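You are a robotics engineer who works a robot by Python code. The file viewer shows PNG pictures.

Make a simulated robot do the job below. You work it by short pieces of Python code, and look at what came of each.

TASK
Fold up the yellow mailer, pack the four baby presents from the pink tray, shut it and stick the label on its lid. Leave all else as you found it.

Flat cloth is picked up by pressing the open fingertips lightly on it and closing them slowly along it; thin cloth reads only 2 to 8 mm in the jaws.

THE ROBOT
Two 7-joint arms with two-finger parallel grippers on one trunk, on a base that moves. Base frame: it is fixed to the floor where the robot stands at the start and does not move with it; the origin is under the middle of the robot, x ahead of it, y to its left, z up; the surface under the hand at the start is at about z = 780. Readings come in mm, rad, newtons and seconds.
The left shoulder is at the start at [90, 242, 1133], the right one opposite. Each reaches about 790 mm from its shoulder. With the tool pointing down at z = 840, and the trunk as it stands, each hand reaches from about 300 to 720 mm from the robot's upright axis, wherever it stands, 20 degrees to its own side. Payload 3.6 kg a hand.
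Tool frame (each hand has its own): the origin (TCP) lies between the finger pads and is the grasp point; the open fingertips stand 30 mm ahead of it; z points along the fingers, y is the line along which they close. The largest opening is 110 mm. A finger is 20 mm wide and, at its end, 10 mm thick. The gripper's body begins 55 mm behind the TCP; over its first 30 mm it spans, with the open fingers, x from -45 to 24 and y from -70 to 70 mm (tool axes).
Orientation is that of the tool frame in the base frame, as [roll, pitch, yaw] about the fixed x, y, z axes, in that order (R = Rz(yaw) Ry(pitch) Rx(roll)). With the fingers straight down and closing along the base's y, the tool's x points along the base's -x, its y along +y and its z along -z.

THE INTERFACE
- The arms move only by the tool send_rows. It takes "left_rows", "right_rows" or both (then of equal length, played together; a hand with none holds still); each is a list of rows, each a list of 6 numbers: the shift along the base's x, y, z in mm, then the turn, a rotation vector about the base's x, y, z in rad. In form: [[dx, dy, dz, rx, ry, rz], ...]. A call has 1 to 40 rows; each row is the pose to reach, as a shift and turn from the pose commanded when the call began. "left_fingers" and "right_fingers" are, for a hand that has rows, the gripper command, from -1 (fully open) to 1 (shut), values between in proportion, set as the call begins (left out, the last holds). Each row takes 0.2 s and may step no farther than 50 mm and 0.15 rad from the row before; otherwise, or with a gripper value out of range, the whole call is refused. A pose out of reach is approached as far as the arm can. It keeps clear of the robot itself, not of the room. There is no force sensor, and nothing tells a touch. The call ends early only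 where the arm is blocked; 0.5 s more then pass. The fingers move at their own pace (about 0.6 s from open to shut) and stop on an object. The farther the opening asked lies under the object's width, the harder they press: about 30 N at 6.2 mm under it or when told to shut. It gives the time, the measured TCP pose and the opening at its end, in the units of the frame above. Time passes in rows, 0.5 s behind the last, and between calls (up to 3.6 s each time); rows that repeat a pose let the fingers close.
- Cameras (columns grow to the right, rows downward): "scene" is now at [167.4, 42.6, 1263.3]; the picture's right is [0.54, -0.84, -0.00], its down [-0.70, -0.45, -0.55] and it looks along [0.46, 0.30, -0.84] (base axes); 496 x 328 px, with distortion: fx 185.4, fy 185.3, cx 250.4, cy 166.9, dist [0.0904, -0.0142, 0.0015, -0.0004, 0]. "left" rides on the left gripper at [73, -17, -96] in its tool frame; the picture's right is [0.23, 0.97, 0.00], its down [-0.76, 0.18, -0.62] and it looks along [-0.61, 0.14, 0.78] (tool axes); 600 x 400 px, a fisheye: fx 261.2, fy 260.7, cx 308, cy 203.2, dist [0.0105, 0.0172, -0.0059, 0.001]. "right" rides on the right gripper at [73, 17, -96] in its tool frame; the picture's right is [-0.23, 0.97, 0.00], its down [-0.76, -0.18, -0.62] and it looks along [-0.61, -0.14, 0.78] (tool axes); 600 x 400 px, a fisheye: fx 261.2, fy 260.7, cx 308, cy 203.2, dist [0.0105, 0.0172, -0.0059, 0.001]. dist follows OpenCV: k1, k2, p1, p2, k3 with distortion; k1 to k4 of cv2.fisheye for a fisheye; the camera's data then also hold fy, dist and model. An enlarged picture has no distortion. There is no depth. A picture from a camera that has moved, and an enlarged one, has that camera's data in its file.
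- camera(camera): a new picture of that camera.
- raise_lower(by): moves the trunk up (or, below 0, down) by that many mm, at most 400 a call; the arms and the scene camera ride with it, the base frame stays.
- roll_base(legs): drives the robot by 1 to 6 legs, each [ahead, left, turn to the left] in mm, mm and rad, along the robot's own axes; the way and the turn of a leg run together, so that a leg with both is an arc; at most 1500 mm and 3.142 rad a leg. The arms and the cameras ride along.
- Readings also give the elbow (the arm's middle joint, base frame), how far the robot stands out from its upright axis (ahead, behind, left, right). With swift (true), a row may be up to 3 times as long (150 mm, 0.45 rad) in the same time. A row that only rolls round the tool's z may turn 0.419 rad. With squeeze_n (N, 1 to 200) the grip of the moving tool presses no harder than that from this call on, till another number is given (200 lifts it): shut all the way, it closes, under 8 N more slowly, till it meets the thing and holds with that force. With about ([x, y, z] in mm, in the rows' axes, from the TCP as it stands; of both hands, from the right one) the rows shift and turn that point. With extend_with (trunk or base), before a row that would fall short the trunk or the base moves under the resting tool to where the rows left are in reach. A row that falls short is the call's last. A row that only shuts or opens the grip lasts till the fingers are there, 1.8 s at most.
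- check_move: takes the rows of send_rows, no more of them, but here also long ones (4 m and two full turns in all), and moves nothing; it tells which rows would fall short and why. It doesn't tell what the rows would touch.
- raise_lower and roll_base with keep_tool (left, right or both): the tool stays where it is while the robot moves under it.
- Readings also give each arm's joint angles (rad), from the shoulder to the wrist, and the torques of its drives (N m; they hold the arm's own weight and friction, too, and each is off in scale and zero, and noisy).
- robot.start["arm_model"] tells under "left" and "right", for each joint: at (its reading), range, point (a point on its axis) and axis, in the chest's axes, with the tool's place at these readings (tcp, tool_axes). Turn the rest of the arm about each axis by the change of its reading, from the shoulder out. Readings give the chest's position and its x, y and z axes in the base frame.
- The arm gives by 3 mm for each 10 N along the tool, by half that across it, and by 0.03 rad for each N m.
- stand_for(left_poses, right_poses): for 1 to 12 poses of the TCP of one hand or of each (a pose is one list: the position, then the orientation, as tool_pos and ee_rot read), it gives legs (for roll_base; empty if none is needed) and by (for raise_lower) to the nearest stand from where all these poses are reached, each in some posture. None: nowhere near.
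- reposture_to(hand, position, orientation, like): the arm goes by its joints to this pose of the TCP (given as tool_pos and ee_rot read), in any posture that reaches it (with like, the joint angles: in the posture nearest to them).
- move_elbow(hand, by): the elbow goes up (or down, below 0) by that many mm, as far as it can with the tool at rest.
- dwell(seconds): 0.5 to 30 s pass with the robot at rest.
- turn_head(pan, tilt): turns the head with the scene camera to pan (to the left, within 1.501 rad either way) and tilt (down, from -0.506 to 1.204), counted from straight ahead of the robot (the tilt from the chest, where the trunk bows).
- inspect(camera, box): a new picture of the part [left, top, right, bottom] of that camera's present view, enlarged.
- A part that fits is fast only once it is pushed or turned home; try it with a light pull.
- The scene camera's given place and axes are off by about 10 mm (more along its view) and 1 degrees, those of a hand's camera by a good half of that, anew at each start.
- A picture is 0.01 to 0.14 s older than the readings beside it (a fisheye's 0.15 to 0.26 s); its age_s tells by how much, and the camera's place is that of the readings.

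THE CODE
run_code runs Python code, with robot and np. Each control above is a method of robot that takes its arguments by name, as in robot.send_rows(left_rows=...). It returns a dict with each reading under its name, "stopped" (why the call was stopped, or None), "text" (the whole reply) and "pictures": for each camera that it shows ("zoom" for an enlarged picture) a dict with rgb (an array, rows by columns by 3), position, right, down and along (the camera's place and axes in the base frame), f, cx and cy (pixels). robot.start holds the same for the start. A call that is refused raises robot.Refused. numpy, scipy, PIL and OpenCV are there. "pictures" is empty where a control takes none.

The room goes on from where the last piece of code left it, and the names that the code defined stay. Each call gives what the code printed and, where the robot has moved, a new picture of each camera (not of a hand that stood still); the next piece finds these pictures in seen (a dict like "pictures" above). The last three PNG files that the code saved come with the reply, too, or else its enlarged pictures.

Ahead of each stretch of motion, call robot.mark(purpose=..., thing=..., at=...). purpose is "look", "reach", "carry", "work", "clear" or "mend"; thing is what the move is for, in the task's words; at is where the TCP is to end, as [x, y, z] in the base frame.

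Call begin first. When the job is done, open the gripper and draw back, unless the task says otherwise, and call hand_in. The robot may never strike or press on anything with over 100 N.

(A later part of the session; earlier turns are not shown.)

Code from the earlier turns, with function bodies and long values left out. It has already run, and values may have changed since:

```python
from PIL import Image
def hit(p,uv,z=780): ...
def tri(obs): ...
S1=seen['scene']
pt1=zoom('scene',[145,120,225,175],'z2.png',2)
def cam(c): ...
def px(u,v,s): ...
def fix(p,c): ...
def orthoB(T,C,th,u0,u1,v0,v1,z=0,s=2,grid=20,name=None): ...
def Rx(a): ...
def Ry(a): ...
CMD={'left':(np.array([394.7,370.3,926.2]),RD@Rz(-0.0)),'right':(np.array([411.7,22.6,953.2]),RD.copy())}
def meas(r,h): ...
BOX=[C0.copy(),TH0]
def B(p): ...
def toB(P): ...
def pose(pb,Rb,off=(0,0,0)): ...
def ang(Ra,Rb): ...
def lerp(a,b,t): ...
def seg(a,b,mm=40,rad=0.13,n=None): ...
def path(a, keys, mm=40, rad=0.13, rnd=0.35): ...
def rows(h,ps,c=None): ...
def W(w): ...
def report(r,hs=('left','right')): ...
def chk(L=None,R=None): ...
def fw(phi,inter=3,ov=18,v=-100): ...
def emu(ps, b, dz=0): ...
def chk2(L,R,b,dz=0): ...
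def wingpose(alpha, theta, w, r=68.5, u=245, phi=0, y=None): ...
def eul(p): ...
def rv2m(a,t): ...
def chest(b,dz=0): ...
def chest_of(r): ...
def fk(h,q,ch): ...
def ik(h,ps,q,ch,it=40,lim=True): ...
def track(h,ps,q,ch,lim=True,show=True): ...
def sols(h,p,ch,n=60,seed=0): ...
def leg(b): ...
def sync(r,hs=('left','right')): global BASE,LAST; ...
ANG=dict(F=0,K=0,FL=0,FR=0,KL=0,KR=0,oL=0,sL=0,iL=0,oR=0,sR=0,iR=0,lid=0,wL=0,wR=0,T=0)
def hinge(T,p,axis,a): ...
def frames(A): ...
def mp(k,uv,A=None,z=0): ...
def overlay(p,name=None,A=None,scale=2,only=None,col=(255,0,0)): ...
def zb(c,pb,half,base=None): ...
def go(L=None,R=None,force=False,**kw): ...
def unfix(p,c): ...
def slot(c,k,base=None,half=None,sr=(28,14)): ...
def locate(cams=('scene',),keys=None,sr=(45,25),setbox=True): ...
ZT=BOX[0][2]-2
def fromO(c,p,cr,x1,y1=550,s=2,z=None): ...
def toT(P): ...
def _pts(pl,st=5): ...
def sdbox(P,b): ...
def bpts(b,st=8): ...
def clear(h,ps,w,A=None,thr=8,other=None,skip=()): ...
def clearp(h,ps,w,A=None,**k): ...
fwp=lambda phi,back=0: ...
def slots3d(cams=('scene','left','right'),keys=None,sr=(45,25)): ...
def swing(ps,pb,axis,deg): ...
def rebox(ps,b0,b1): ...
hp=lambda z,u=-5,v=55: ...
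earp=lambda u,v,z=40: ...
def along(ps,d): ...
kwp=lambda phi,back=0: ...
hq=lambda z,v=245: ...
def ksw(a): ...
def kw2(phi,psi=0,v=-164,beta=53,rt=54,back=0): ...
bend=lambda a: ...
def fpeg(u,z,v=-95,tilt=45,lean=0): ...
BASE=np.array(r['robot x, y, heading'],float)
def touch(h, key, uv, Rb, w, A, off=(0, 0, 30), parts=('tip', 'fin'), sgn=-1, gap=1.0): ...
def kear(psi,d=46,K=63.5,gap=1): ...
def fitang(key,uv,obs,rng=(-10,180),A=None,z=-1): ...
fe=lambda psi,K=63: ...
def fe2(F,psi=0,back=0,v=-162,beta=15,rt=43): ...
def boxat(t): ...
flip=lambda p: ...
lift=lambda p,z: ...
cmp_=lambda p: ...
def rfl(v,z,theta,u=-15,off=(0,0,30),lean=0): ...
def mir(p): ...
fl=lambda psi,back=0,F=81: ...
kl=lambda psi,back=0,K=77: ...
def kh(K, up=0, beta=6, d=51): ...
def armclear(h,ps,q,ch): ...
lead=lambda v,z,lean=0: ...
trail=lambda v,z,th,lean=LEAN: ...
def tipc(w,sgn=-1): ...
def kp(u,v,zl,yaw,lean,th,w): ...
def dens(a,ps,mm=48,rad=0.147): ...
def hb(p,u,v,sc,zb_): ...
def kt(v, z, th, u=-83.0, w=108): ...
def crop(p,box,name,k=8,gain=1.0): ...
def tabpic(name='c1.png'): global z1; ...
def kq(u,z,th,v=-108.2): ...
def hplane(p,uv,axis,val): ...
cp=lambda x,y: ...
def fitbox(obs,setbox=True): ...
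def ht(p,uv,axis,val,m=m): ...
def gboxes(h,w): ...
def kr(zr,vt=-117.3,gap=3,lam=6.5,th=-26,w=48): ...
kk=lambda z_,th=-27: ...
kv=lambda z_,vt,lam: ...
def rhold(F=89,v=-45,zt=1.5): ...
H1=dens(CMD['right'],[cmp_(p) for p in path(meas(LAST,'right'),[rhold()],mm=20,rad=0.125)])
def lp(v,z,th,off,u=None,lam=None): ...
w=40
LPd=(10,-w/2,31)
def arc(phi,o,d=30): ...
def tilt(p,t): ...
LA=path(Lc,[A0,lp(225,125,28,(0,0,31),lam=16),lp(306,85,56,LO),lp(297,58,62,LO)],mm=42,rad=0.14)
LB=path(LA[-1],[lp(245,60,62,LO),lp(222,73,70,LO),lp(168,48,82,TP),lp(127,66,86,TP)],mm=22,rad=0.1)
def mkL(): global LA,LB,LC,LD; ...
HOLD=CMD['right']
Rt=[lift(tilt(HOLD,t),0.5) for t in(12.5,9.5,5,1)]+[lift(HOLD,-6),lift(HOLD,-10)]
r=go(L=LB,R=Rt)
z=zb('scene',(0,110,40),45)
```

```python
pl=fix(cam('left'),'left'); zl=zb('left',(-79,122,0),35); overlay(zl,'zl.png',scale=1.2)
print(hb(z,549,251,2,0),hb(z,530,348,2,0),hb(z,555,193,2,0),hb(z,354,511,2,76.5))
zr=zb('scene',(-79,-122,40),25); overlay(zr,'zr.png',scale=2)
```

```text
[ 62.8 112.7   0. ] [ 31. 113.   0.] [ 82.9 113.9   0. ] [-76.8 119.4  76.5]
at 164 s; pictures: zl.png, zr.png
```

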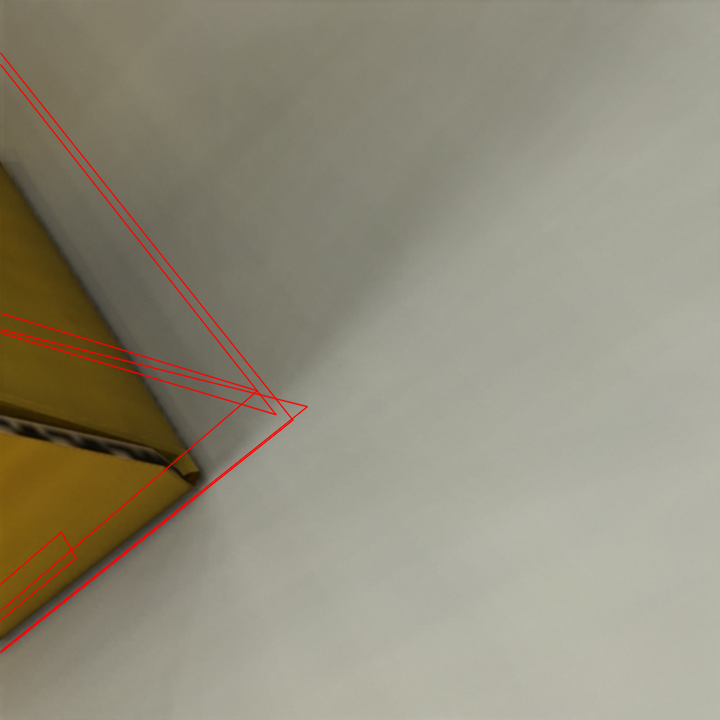

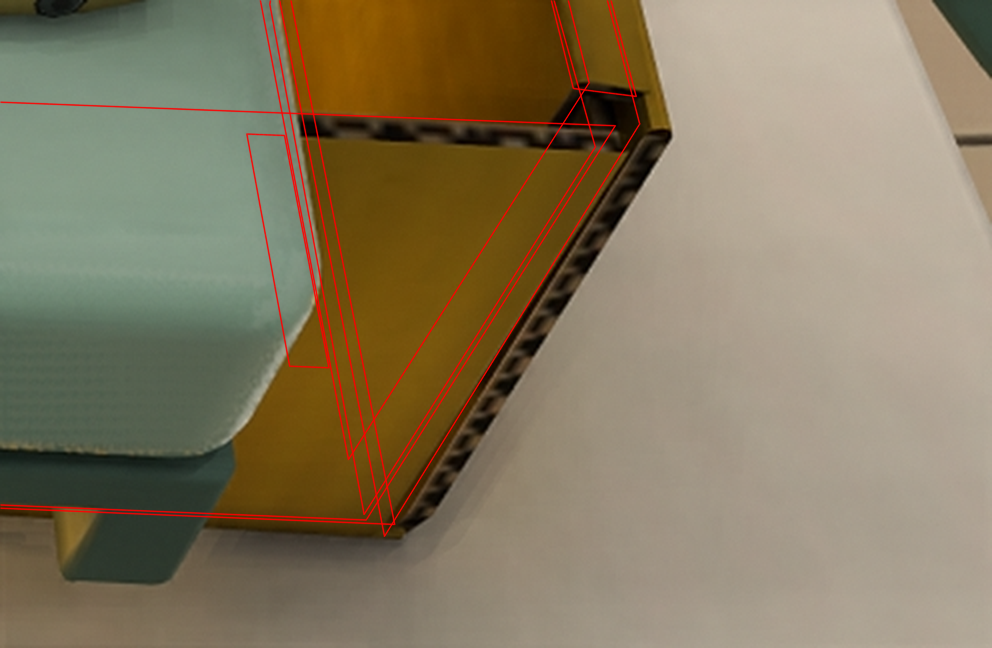

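```python
fitbox([(z,539.5,299,2,(42,116.75,0)),(z,354,511,2,(-80.3,120.5,76.5)),(zr,403,535,2,(-79.5,-123.5,-1))])
LC=dens(CMD['left'],[arc(phi,o)[0] for phi,o in((8,88.5),(16,88),(24,87.5),(32,87),(40,87),(48,87),(56,86.5),(64,86.5),(72,86.5),(80,86.5),(88,86.5),(98,86.5),(110,87),(122,87))])
print(len(LC))
robot.mark(purpose='work',thing='yellow mailer: roll the left inner wall in',at=LC[-1][0].round().tolist())
r=go(L=LC); report(r,['right'])
print(r['left_joint torques'])
ANG.update(oL=87,FL=89,KL=89,sL=55,iL=67)
overlay(fix(cam('scene'),'scene'),'s.png',scale=2.6); overlay(fix(cam('left'),'left'),'l.png',scale=1.5)
z=zb('scene',(0,110,40),45); overlay(z,'z.png',scale=2)
```

```text
centre [464.6 125.8] deg 6.9 res [[-0.6, 0.3], [0.7, 0.1], [-0.1, -0.4]]
14
left tcpB [-10.5 114.8 102.1] errB [-0.2 -0.3  2.1] rot [-0.004 -0.008  0.   ] w 40.9 q [ 2.12  0.46 -1.69  1.96  1.87 -1.67  1.91] elb [ 247.  495. 1081.]
right tcpB [-80.3 -46.2  31.8] errB [ 2.6 -0.7 10.3] rot [ 0.006 -0.018 -0.014] w 3.0 q [ 2.15  0.5  -1.9   2.09 -1.96  1.52  2.81] elb [ 417. -208. 1083.]
[10.9, 0.75, 4.17, -0.82, 0.17, -0.42, -0.17]
at 167 s; pictures: scene, left, s.png, l.png, z.png
```

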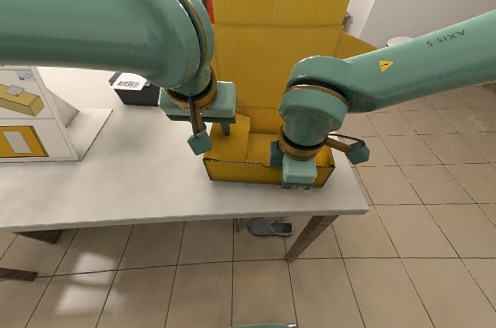

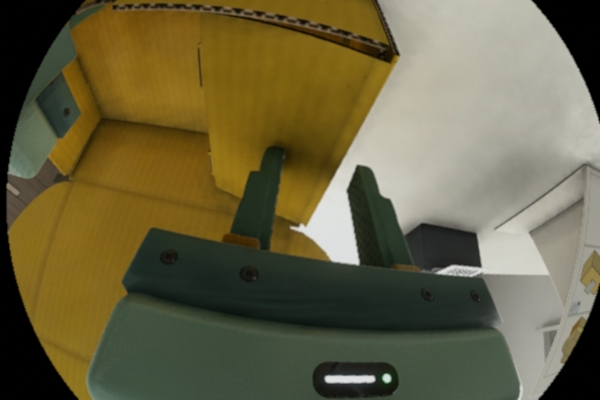

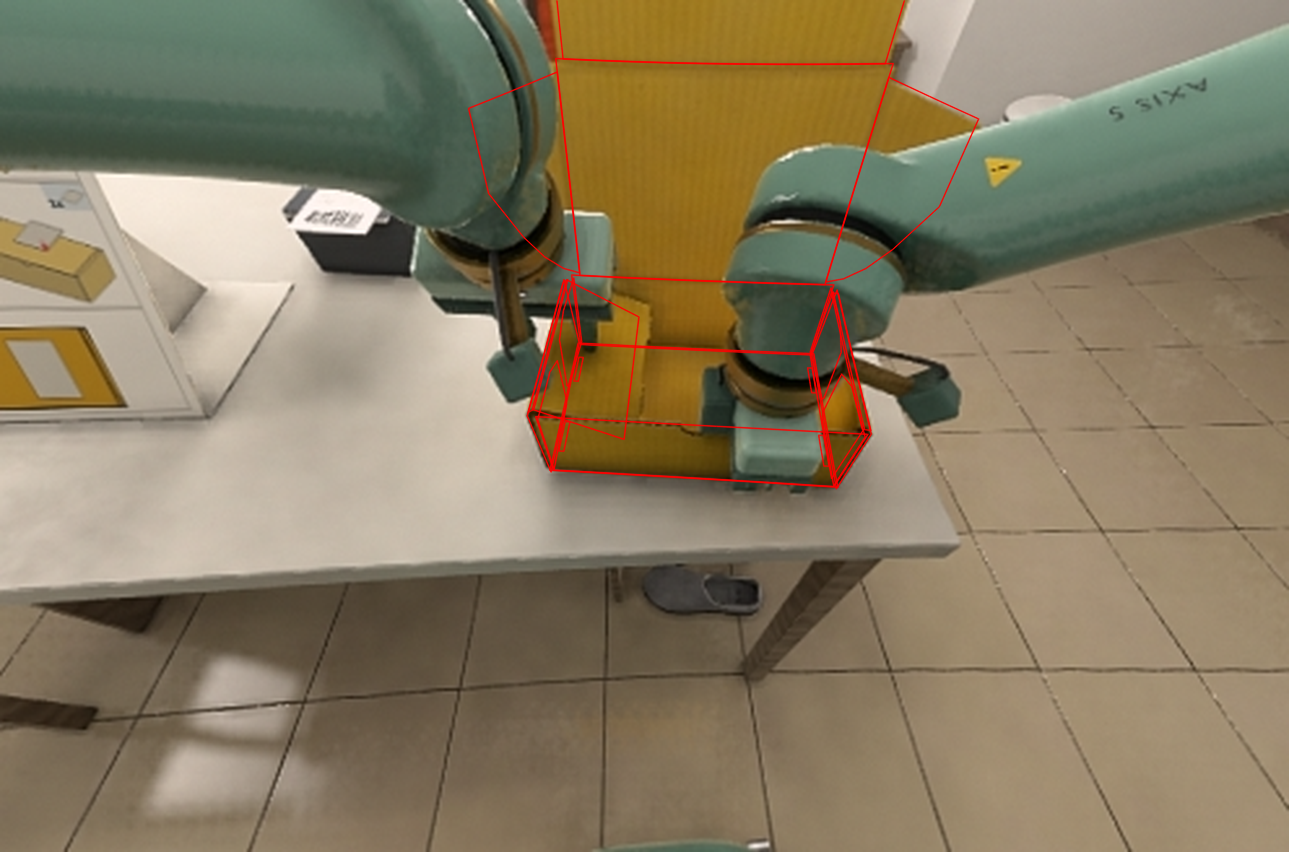

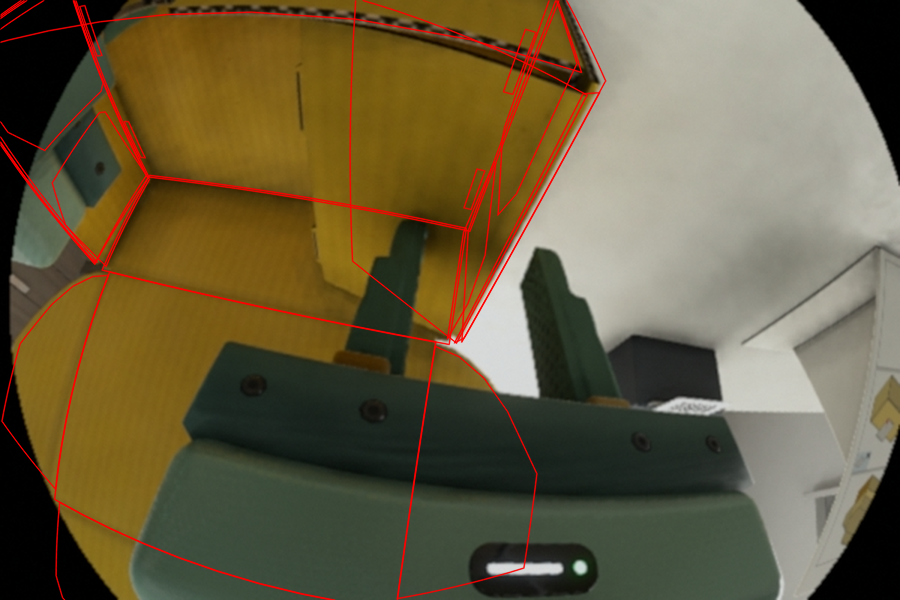

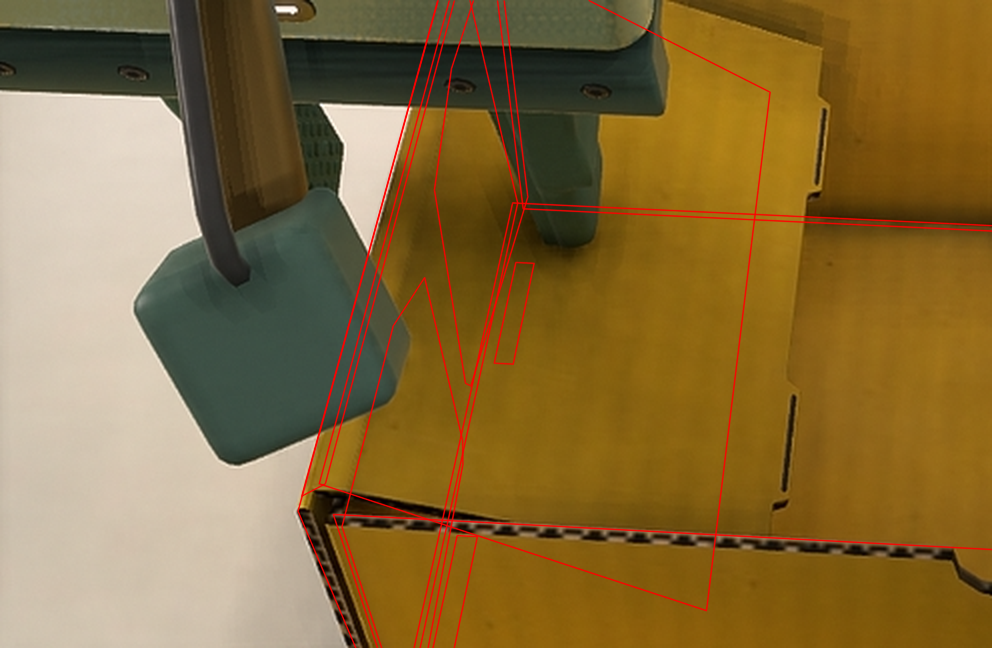

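```python
LD=[lp(v_,z_,0,LPd) for v_,z_ in((97,57),(99,45),(100,33),(100.3,22))]
r=go(L=LD); report(r,['right'])
print(r['left_joint torques'])
ANG.update(oL=88,sL=80,iL=85)
overlay(fix(cam('left'),'left'),'l.png',scale=1.5)
z=zb('scene',(0,110,40),45); overlay(z,'z.png',scale=2)
```

```text
left tcpB [ -9.7 121.8  55.7] errB [0.7 1.5 1.3] rot [-0.005 -0.003 -0.001] w 40.8 q [ 2.02  0.48 -1.74  1.97  1.73 -1.62  1.9 ] elb [ 247.  495. 1050.]
right tcpB [-80.3 -46.2  31.8] errB [ 2.6 -0.7 10.3] rot [ 0.006 -0.018 -0.014] w 3.0 q [ 2.15  0.5  -1.9   2.09 -1.96  1.52  2.81] elb [ 417. -208. 1083.]
[12.56, 0.99, 5.56, -1.01, -0.22, -0.45, -0.08]
at 169 s; pictures: scene, left, l.png, z.png
```

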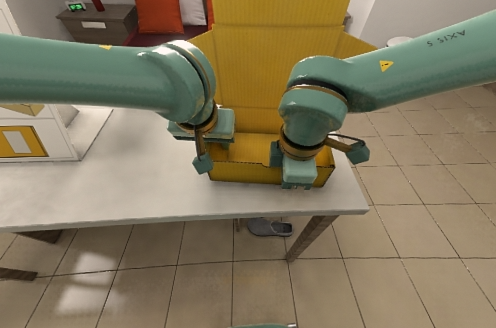

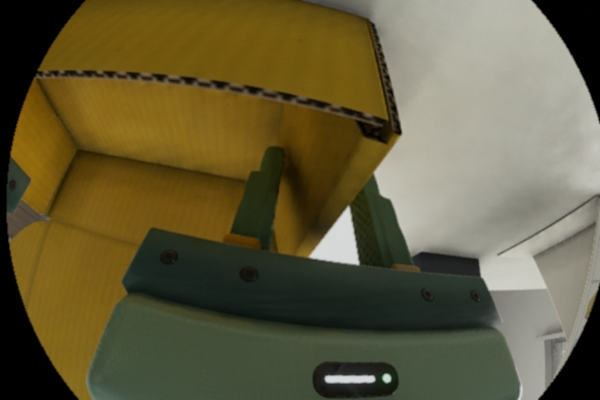

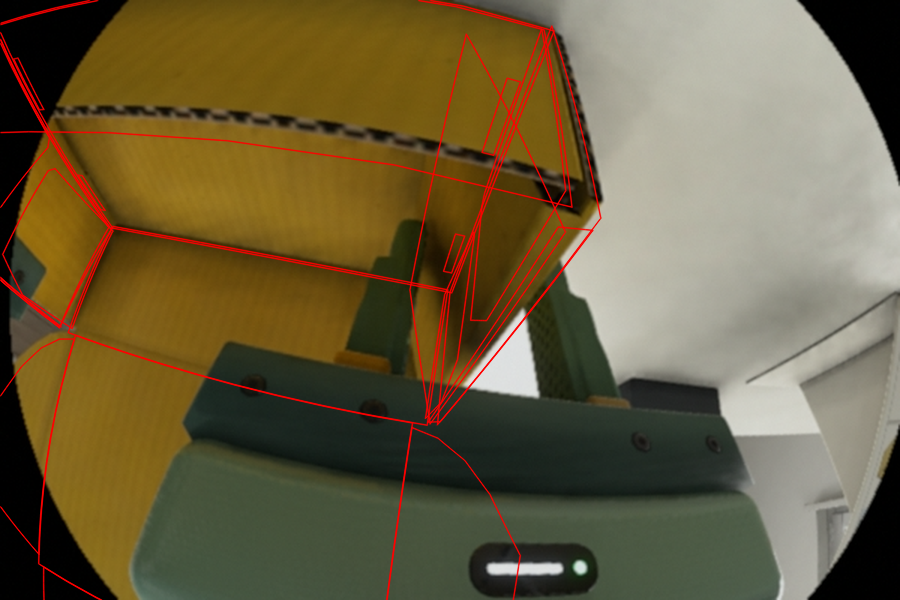

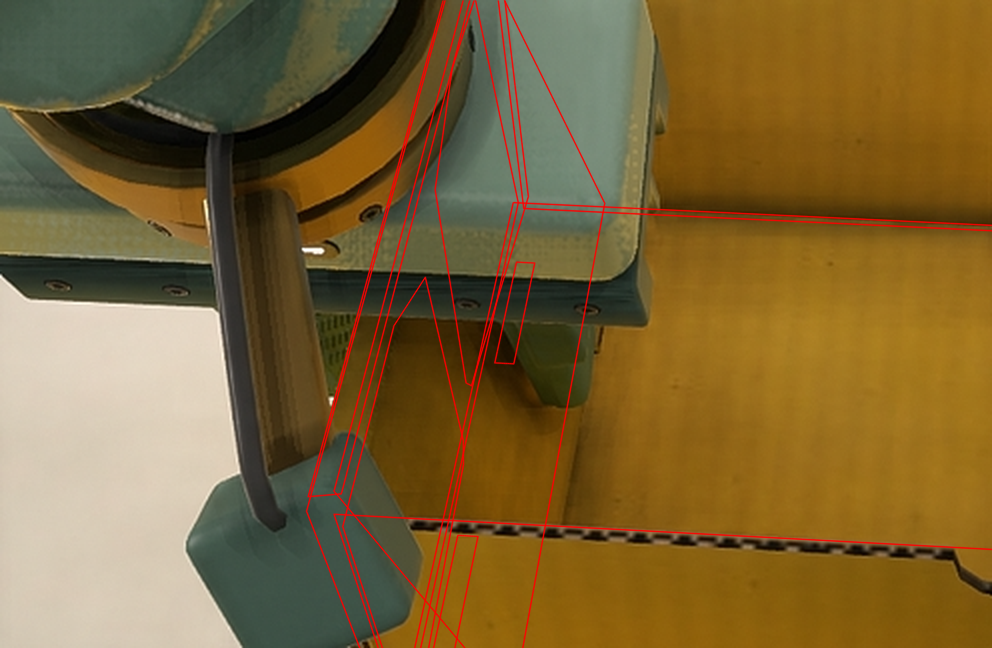

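```python
lc=lambda z_,v_=119.3:lp(v_,z_,0,(10,0,31))
robot.mark(purpose='work',thing='yellow mailer: press the left inner wall home',at=lc(-4)[0].round().tolist())
r=go(L=[lc(20)],lw=6.0)
z=zb('left',(42,116,2),45); Image.fromarray(np.clip(z['rgb']*2,0,255).astype(np.uint8)).resize((800,800),Image.LANCZOS).save('z0.png')
r=go(L=[lc(13),lc(6),lc(1),lc(-3)]); report(r,['right'])
print(r['left_joint torques']); m=meas(r,'left'); print('rail',toB(m[0]+m[1]@np.array([24,0,-55.7])).round(1),'tip',toB(m[0]+m[1]@np.array([10,0,31])).round(1))
z=zb('left',(42,116,2),45); Image.fromarray(np.clip(z['rgb']*2,0,255).astype(np.uint8)).resize((800,800),Image.LANCZOS).save('z1.png')
z=zb('scene',(20,110,10),25); Image.fromarray(np.clip(z['rgb']*1.4,0,255).astype(np.uint8)).resize((992,656),Image.LANCZOS).save('z3.png')
```

```text
left tcpB [-11.5 122.6  55.4] errB [-1.2  3.3  3. ] rot [-0.001 -0.002  0.006] w 9.6 q [ 2.02  0.47 -1.74  1.97  1.73 -1.62  1.92] elb [ 248.  498. 1050.]
left tcpB [-10.2 121.7  39.1] errB [0.2 2.4 9.7] rot [ 0.006 -0.01   0.006] w 9.7 q [ 1.99  0.46 -1.75  1.96  1.68 -1.61  1.92] elb [ 251.  492. 1039.]
right tcpB [-80.5 -44.2  31.8] errB [ 2.4  1.3 10.3] rot [ 0.006 -0.017 -0.003] w 2.6 q [ 2.15  0.49 -1.9   2.09 -1.96  1.52  2.8 ] elb [ 418. -206. 1084.]
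[4.96, -4.57, 0.95, 0.44, 1.01, 1.44, 0.01]
rail [-53.7 121.2  81.4] tip [ -7.5 121.9   6.7]
at 171 s; pictures: scene, left, z0.png, z1.png, z3.png
```

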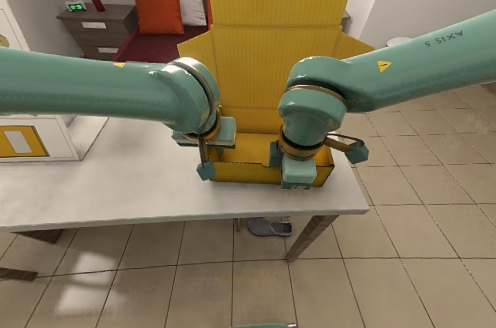

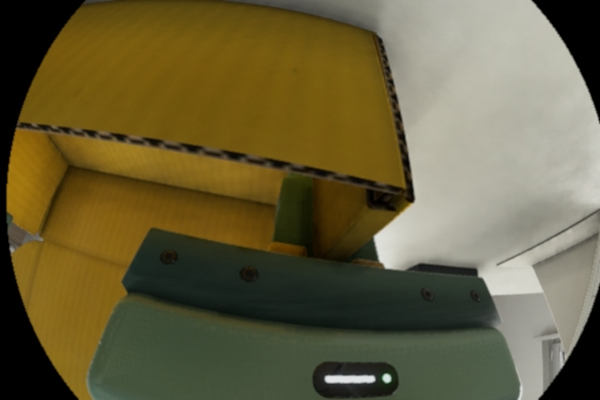

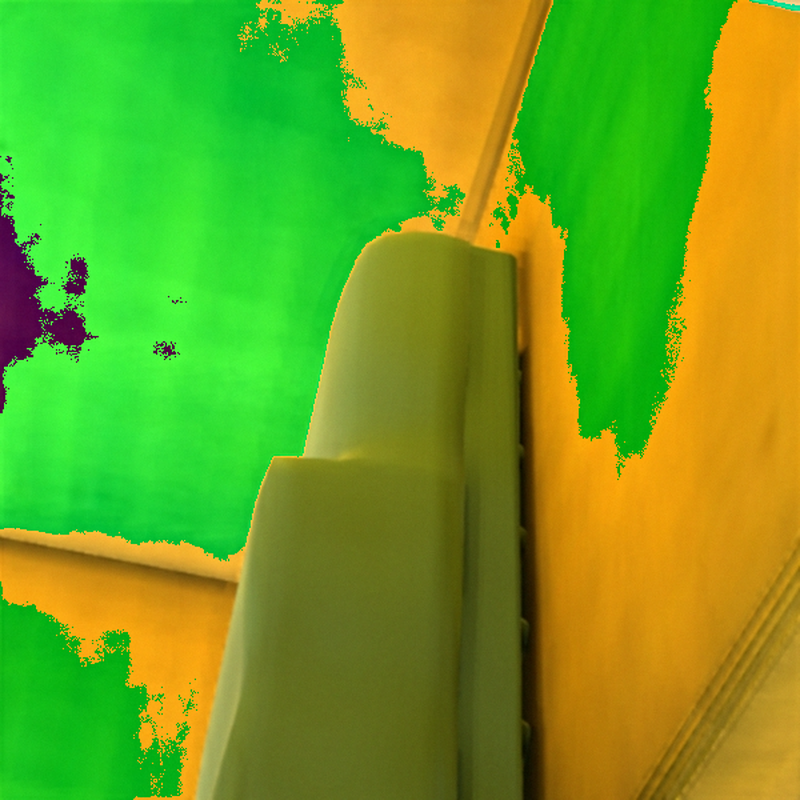

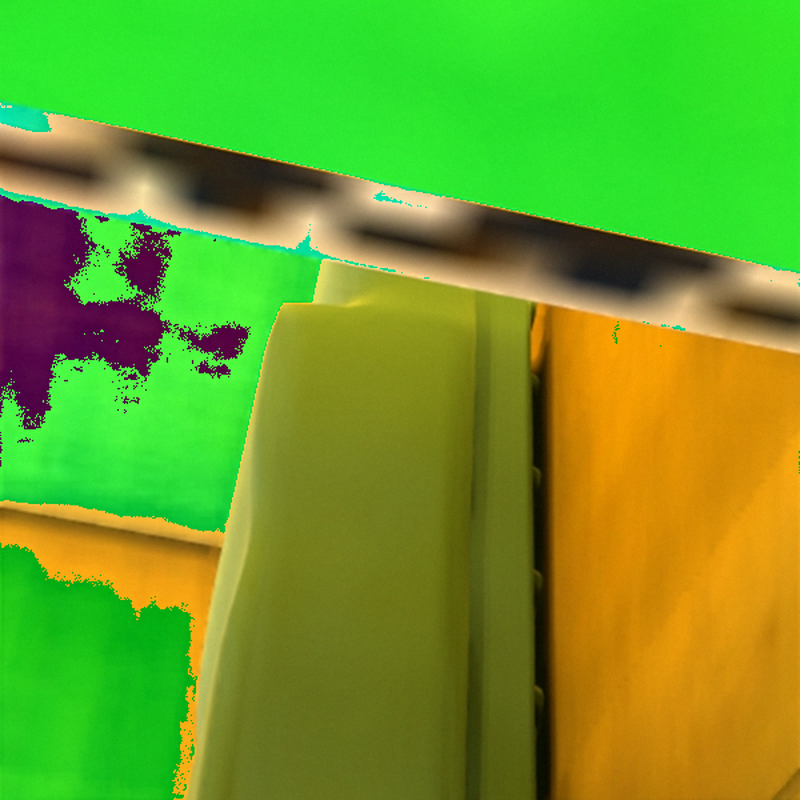

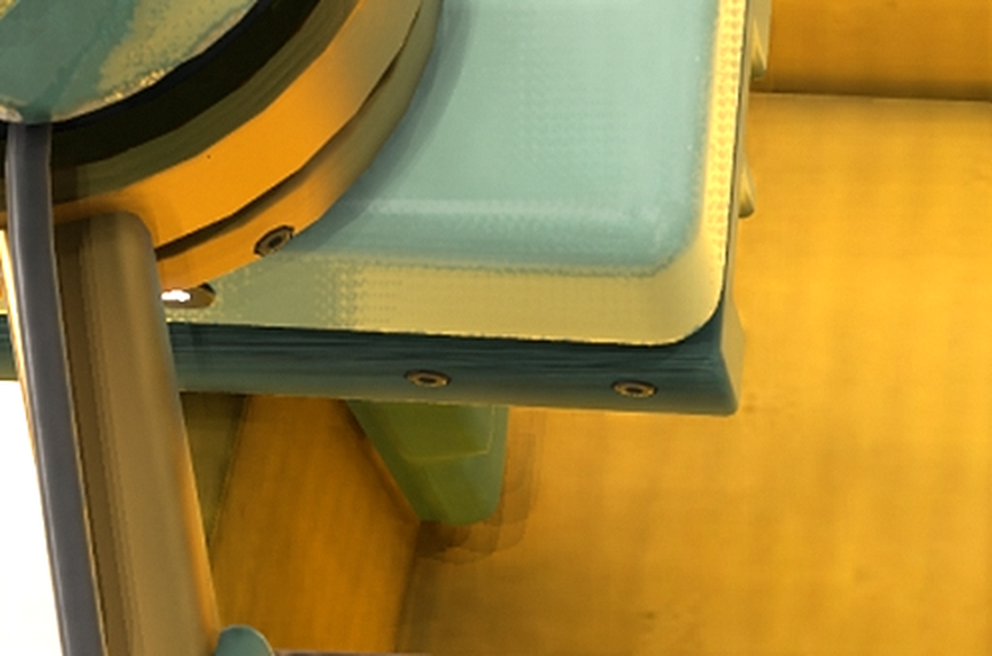

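```python
robot.mark(purpose='clear',thing='yellow mailer: left side wall',at=lc(60,121.5)[0].round().tolist())
r=go(L=[lc(2,121),lc(22,121.5)],lw=24)
def show(p,name,gain=1.0,size=None):
    a=np.clip(p['rgb'].astype(float)*gain,0,255).astype(np.uint8); im=Image.fromarray(a)
    im.resize(size or (int(im.width*900/max(im.width,im.height)),int(im.height*900/max(im.width,im.height))),Image.LANCZOS).save(name)
show(zb('left',(20,116,2),60),'z1.png',1.8)
show(zb('scene',(20,110,10),25),'z3.png',1.4)
```

```text
left tcpB [-10.1 122.1  53.7] errB [ 0.2  0.6 -0.7] rot [-0.002 -0.001 -0.001] w 23.7 q [ 2.02  0.48 -1.74  1.97  1.73 -1.62  1.91] elb [ 249.  496. 1049.]
at 172 s; pictures: scene, left, z1.png, z3.png
```

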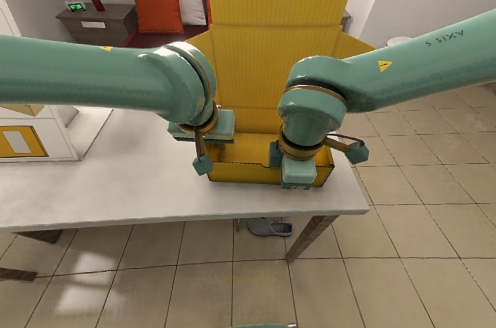

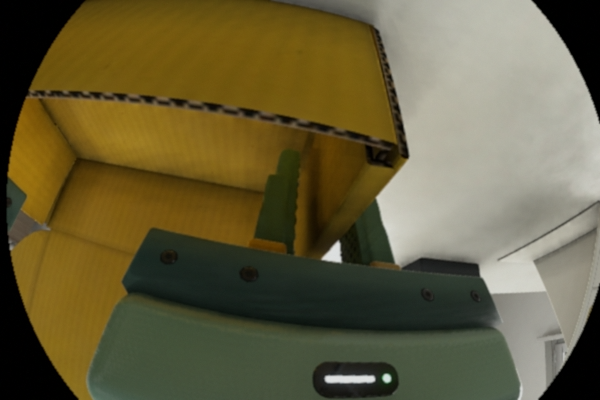

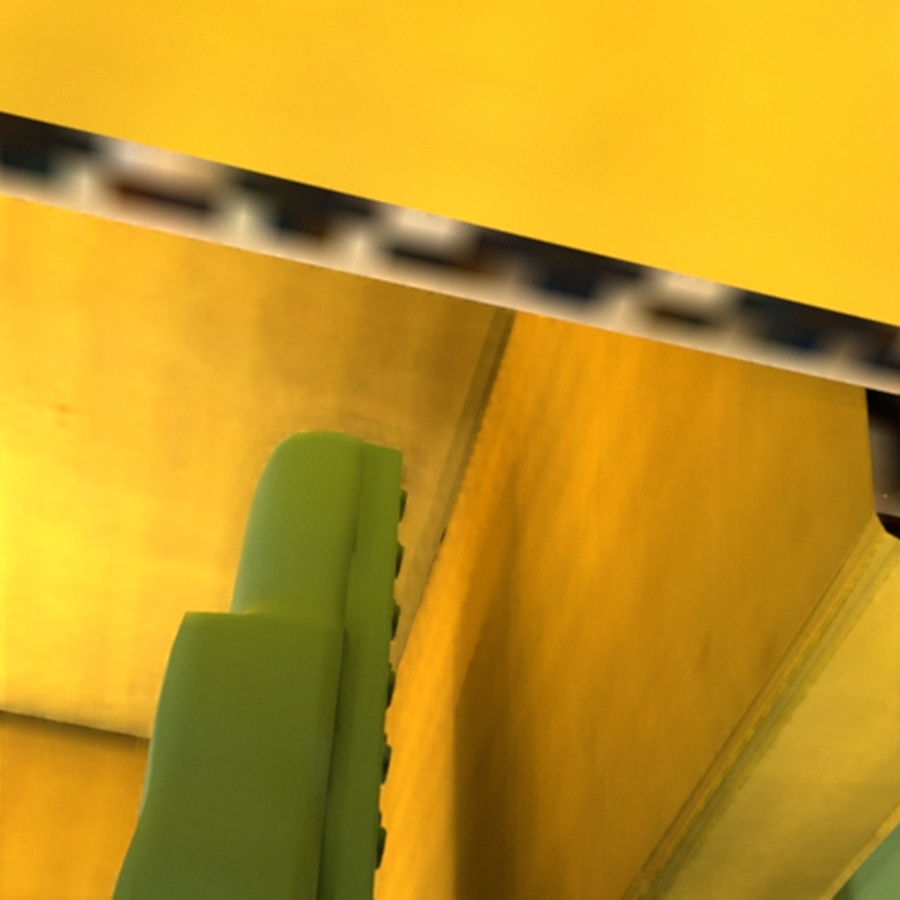

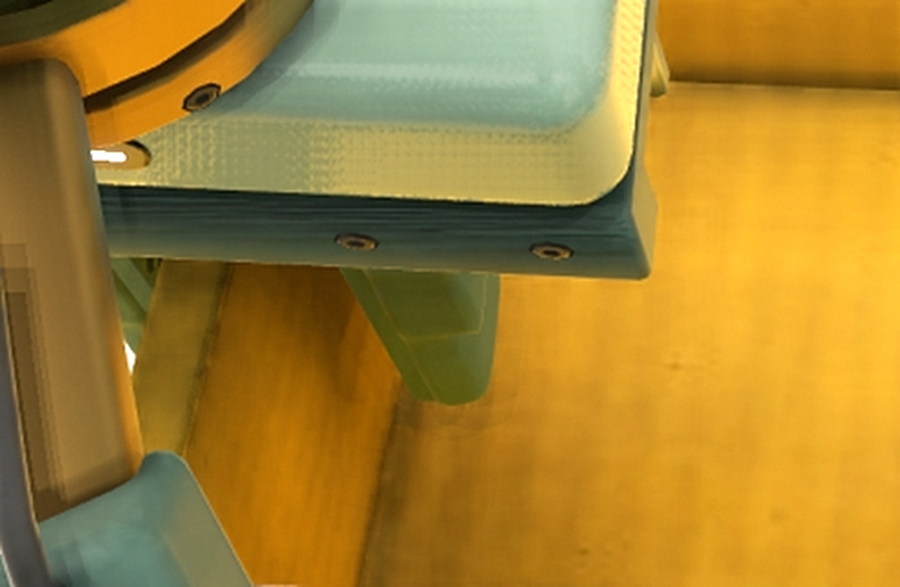

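```python
ANG.update(oL=90,sL=85,iL=95,FL=90,KL=90)
robot.mark(purpose='look',thing='pink tray with the presents',at=CMD['left'][0].round().tolist())
r=robot.turn_head(pan=0.95,tilt=0.6); LAST=r
p=fix(cam('scene'),'scene'); show(p,'s.png',size=(1290,853)); print(p['position'])
```

```text
[ 115.19482231  197.0281148  1178.96698595]
at 173 s; pictures: scene, s.png
```

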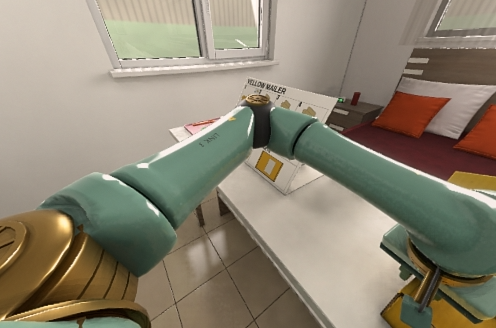

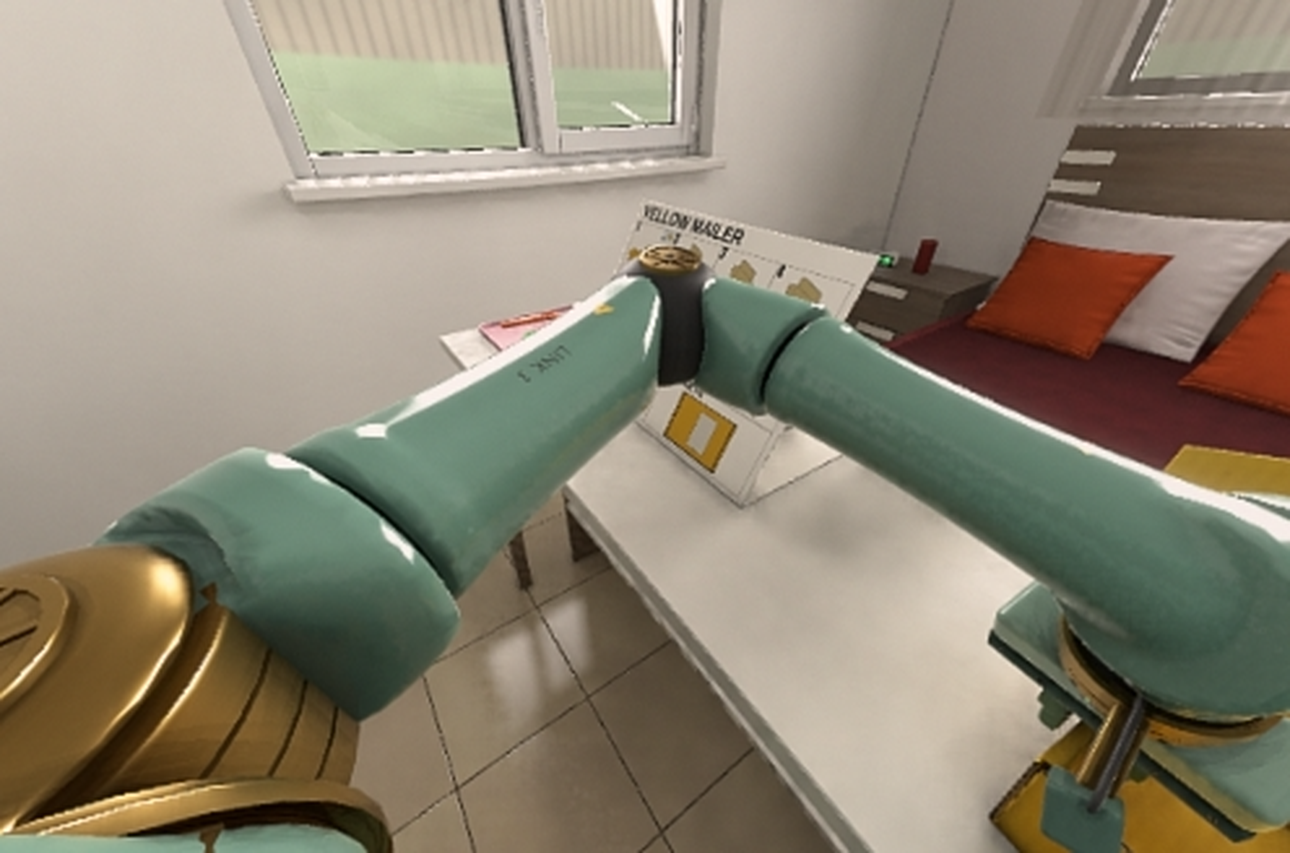

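```python
ps0=robot.start['pictures']['scene']; show(ps0,'s0.png',size=(1488,984))
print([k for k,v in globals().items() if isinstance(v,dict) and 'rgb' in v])
for nm,q_ in dict(maincorner=(565,482),farcorner=(440,335),tray=(478,324)).items(): 
    P=hit(p,px(*q_,2.6),ZT); print(nm,np.round(P),np.round(toT(P)))
for nm,q_ in dict(leg2=(527,590),leg1=(583,560)).items(): 
    P=hit(p,px(*q_,2.6),0); print(nm,np.round(P),np.round(toT(P)))
```

```text
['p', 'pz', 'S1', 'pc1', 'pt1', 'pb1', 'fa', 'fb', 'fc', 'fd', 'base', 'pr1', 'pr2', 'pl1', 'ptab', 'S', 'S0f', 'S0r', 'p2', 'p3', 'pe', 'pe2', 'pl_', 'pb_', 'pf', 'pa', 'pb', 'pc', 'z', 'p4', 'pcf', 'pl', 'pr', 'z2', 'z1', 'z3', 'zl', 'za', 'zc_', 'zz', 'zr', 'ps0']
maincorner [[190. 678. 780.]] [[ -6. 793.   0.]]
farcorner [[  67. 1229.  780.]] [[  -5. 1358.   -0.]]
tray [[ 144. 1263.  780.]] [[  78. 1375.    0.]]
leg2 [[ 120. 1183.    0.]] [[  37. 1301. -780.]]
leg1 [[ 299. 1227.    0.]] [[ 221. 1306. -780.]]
at 173 s; pictures: s0.png
```

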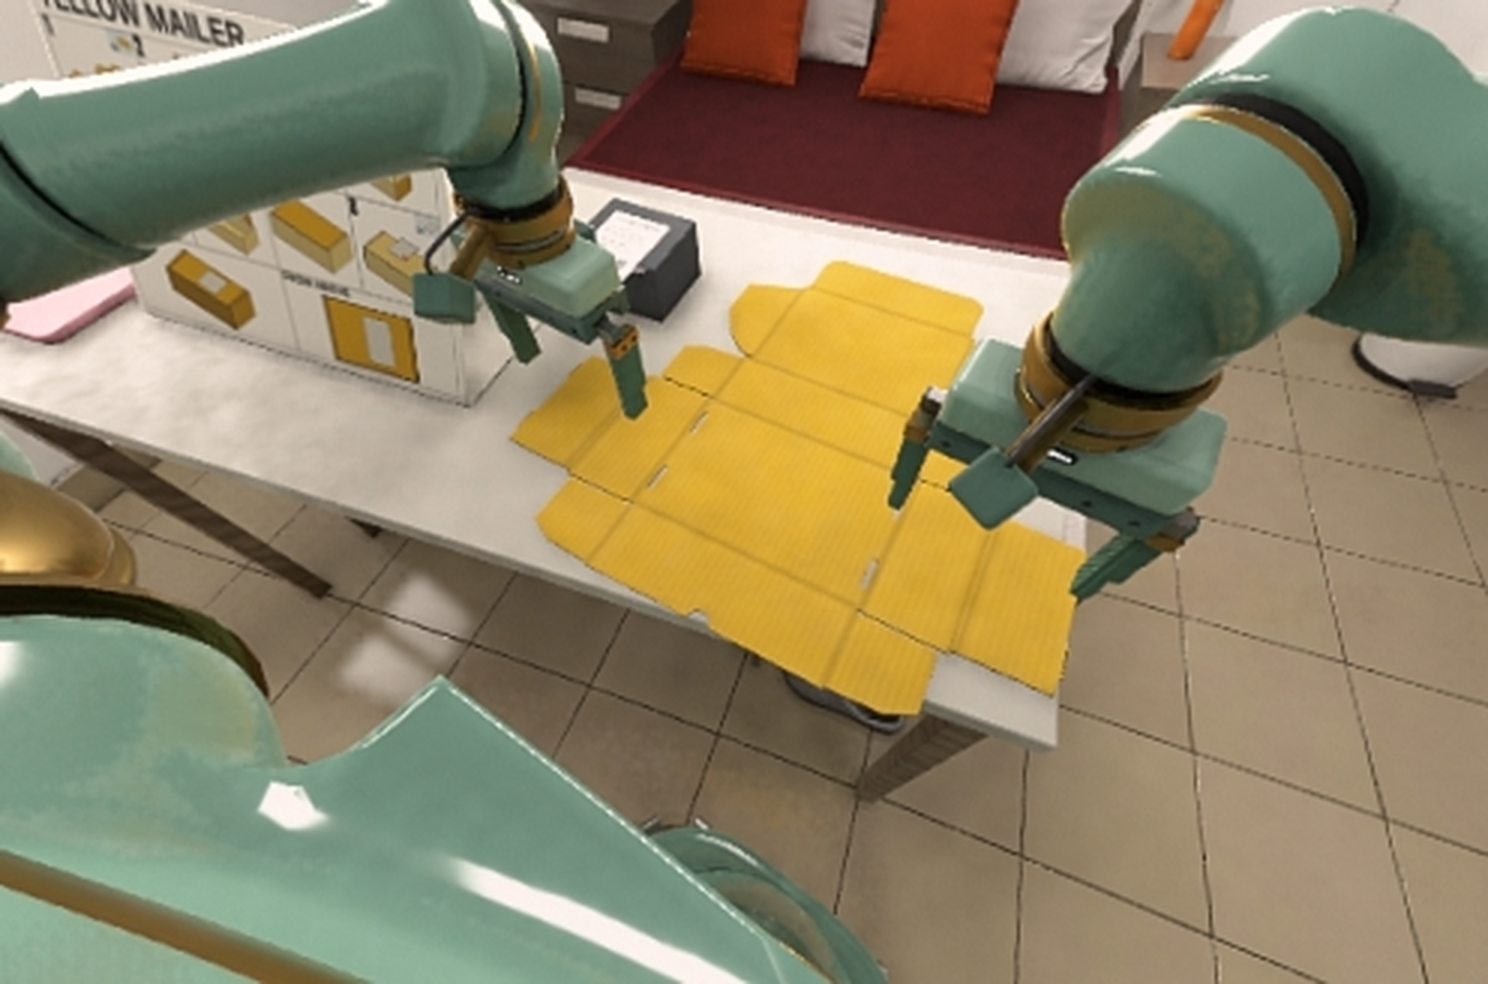

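```python
ims=[]
for k in ['S1','pt1','ptab','pc1','pcf','pb1']:
    im=Image.fromarray(globals()[k]['rgb']); ims.append(im.resize((700,int(700*im.height/im.width)),Image.LANCZOS)); print(k,im.size,np.round(globals()[k]['position']))
Wd=1400; H_=sum(max(ims[i].height,ims[i+1].height) for i in(0,2,4)); out=Image.new('RGB',(Wd,H_)); y=0
for i in(0,2,4):
    out.paste(ims[i],(0,y)); out.paste(ims[i+1],(700,y)); y+=max(ims[i].height,ims[i+1].height)
out.save('old.png')
```

```text
S1 (496, 328) [ 147.   90. 1300.]
pt1 (496, 324) [ 147.   90. 1300.]
ptab (496, 324) [ 142.  178. 1256.]
pc1 (496, 324) [ 147.   90. 1300.]
pcf (496, 324) [ 148.  108. 1294.]
pb1 (496, 324) [ 147.   90. 1300.]
at 173 s; pictures: old.png
```

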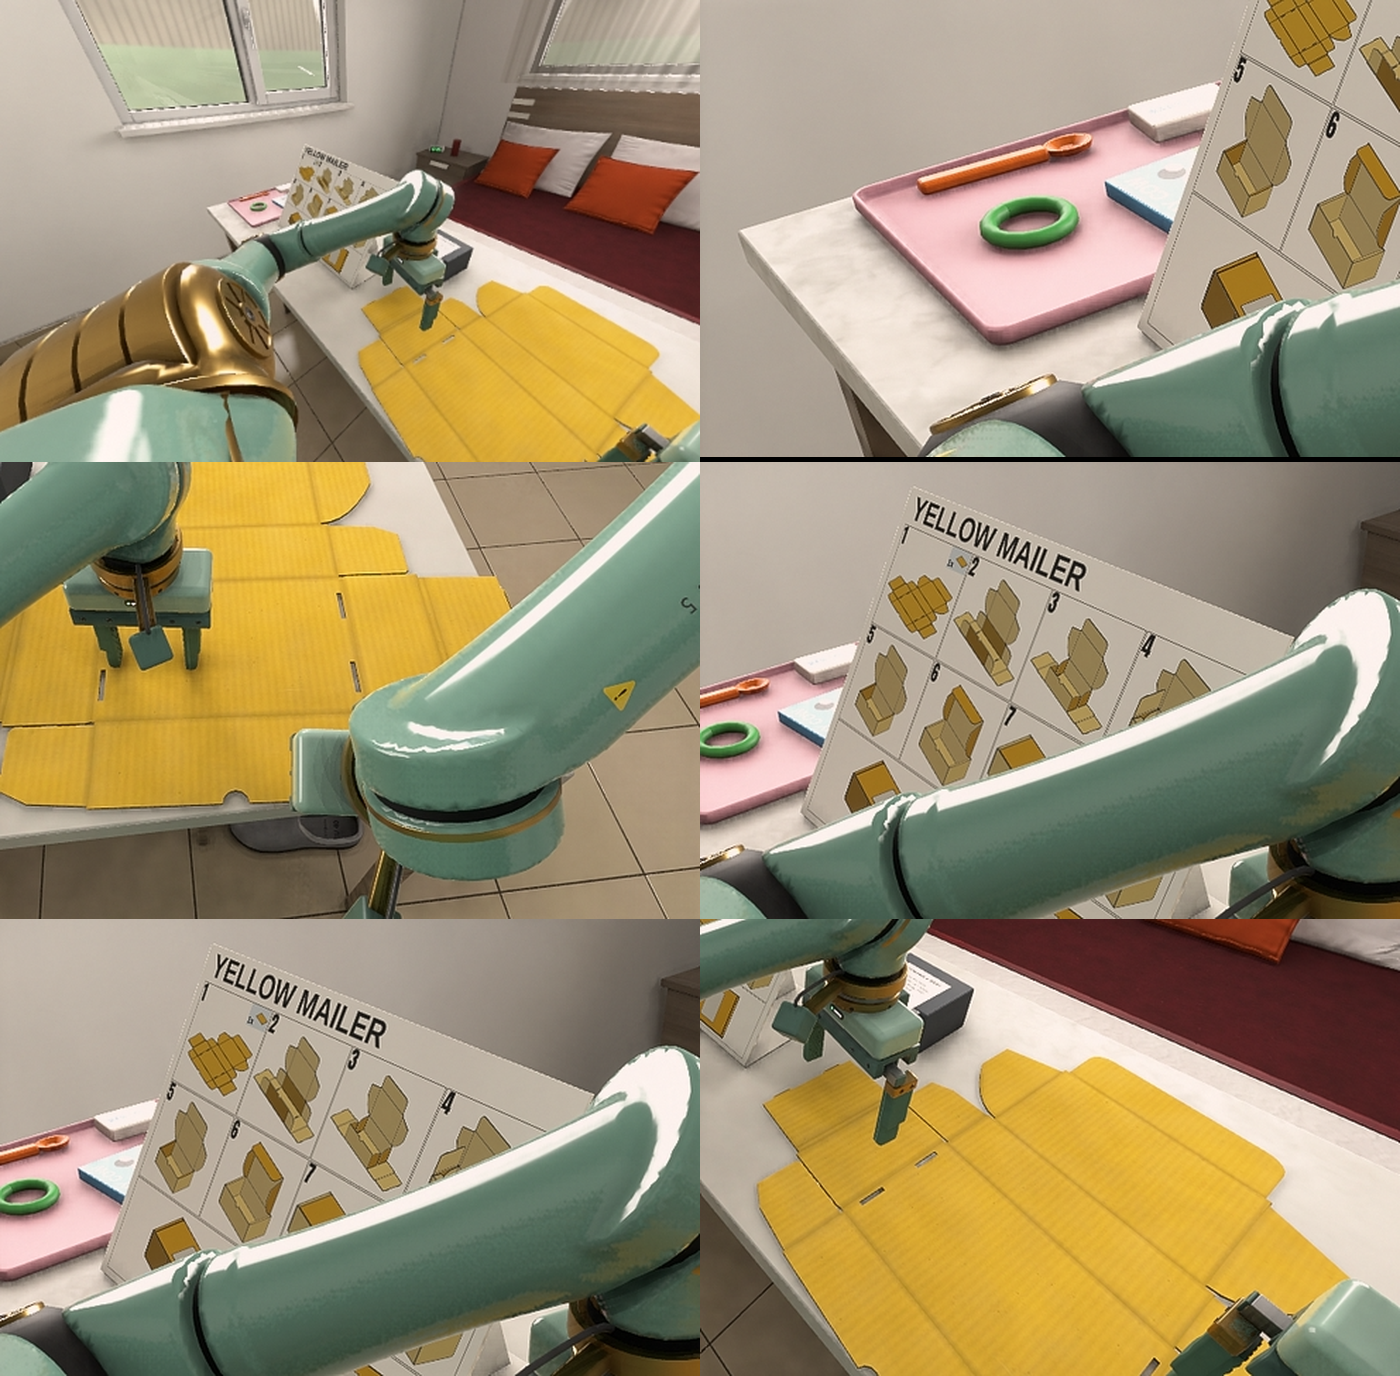

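```python
sc=700/496
def tq(p,x,y,zz_,s=sc): return toT(hit(p,px(x,y,s),zz_)).round().ravel()
P1=fix(pt1,'scene') if 'fixed' not in pt1 else pt1
for nm,(x,y),h in(('table corner',(38,230),0),('tray FL',(152,198),14),('tray FR',(290,335),14),('tray back left edge',(515,84),14),('spoon end',(222,186),10),('spoon tip',(392,138),12),('ring',(330,218),10),('book FL',(405,181),22),('book FR-ish',(470,222),22),('soap FL',(428,105),25),('soap FR',(460,127),25),('card BL',(437,333),0)):
    print(nm,tq(P1,x,y,ZT+h))
S1f=fix(S1,'scene'); show(S1,'s1.png',size=(1488,984))
print(toT([BASE[0],BASE[1],0]),np.degrees(BASE[2]),toT(BOX[0]))
```

```text
table corner [  -7. 1349.    0.]
tray FL [  63. 1316.   14.]
tray FR [  64. 1081.   14.]
tray back left edge [ 354. 1327.   14.]
spoon end [ 109. 1311.   10.]
spoon tip [ 235. 1302.   12.]
ring [ 148. 1215.   10.]
book FL [ 203. 1210.   22.]
book FR-ish [ 209. 1126.   22.]
soap FL [ 272. 1311.   25.]
soap FR [ 272. 1259.   25.]
card BL [ 141. 1047.    0.]
[-399.70016212  235.28463979 -779.65939391] 14.152057539731334 [141.47109202 194.56888779   2.        ]
at 173 s; pictures: s1.png
```

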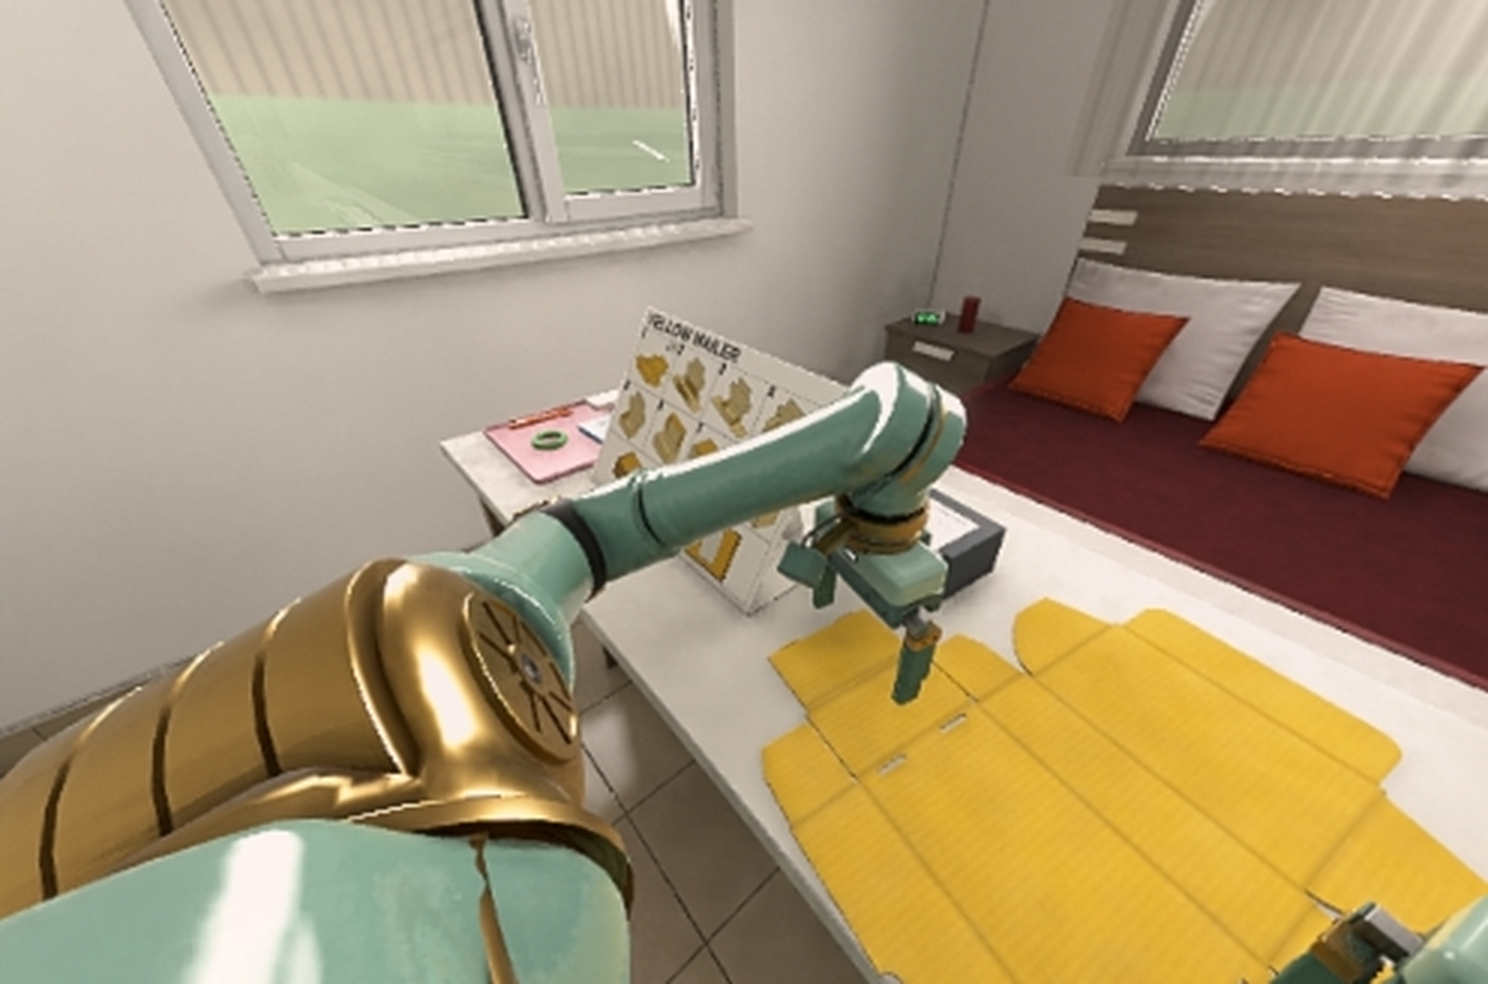

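```python
for q_ in((0,735),(190,662)):
    print([tq(S1f,*q_,h,3).tolist() for h in(60,100)])
print(tq(S1f,15,765,0,3))
# sill corner, by two views
print(toT(tri([(S1f,px(258,280,3)),(p,px(290,190,2.6))])[0]) if isinstance(tri([(S1f,px(258,280,3)),(p,px(290,190,2.6))]),tuple) else toT(tri([(S1f,px(258,280,3)),(p,px(290,190,2.6))])))
print(LAST['stands out'],LAST['trunk travel left (down, up)'],LAST['chest position'])
print(robot.start['left_tool_pos'],robot.start['right_tool_pos'],robot.start['left_joint angles'],robot.start['left_elbow'],robot.start['stands out'],robot.start['chest position'])
```

```text
[[-927.0, 2021.0, -720.0], [-903.0, 1964.0, -680.0]]
[[-618.0, 2015.0, -720.0], [-604.0, 1957.0, -680.0]]
[-929. 1974. -780.]
[-129.92957443 2004.31452179  180.46197147]
[571.0, 303.0, 421.0, 432.0] [-141.0, 622.0] [36.0, 73.8, 1027.6]
[394.7, 370.3, 926.2] [411.7, 22.6, 953.2] [0.852, 1.33, -0.613, 2.176, 2.185, -2.138, 1.478] [162.3, 541.3, 1075.6] [475.0, 275.0, 614.0, 320.0] [71.6, 0.6, 1136.0]
at 173 s; pictures: none, as the robot has not moved
```

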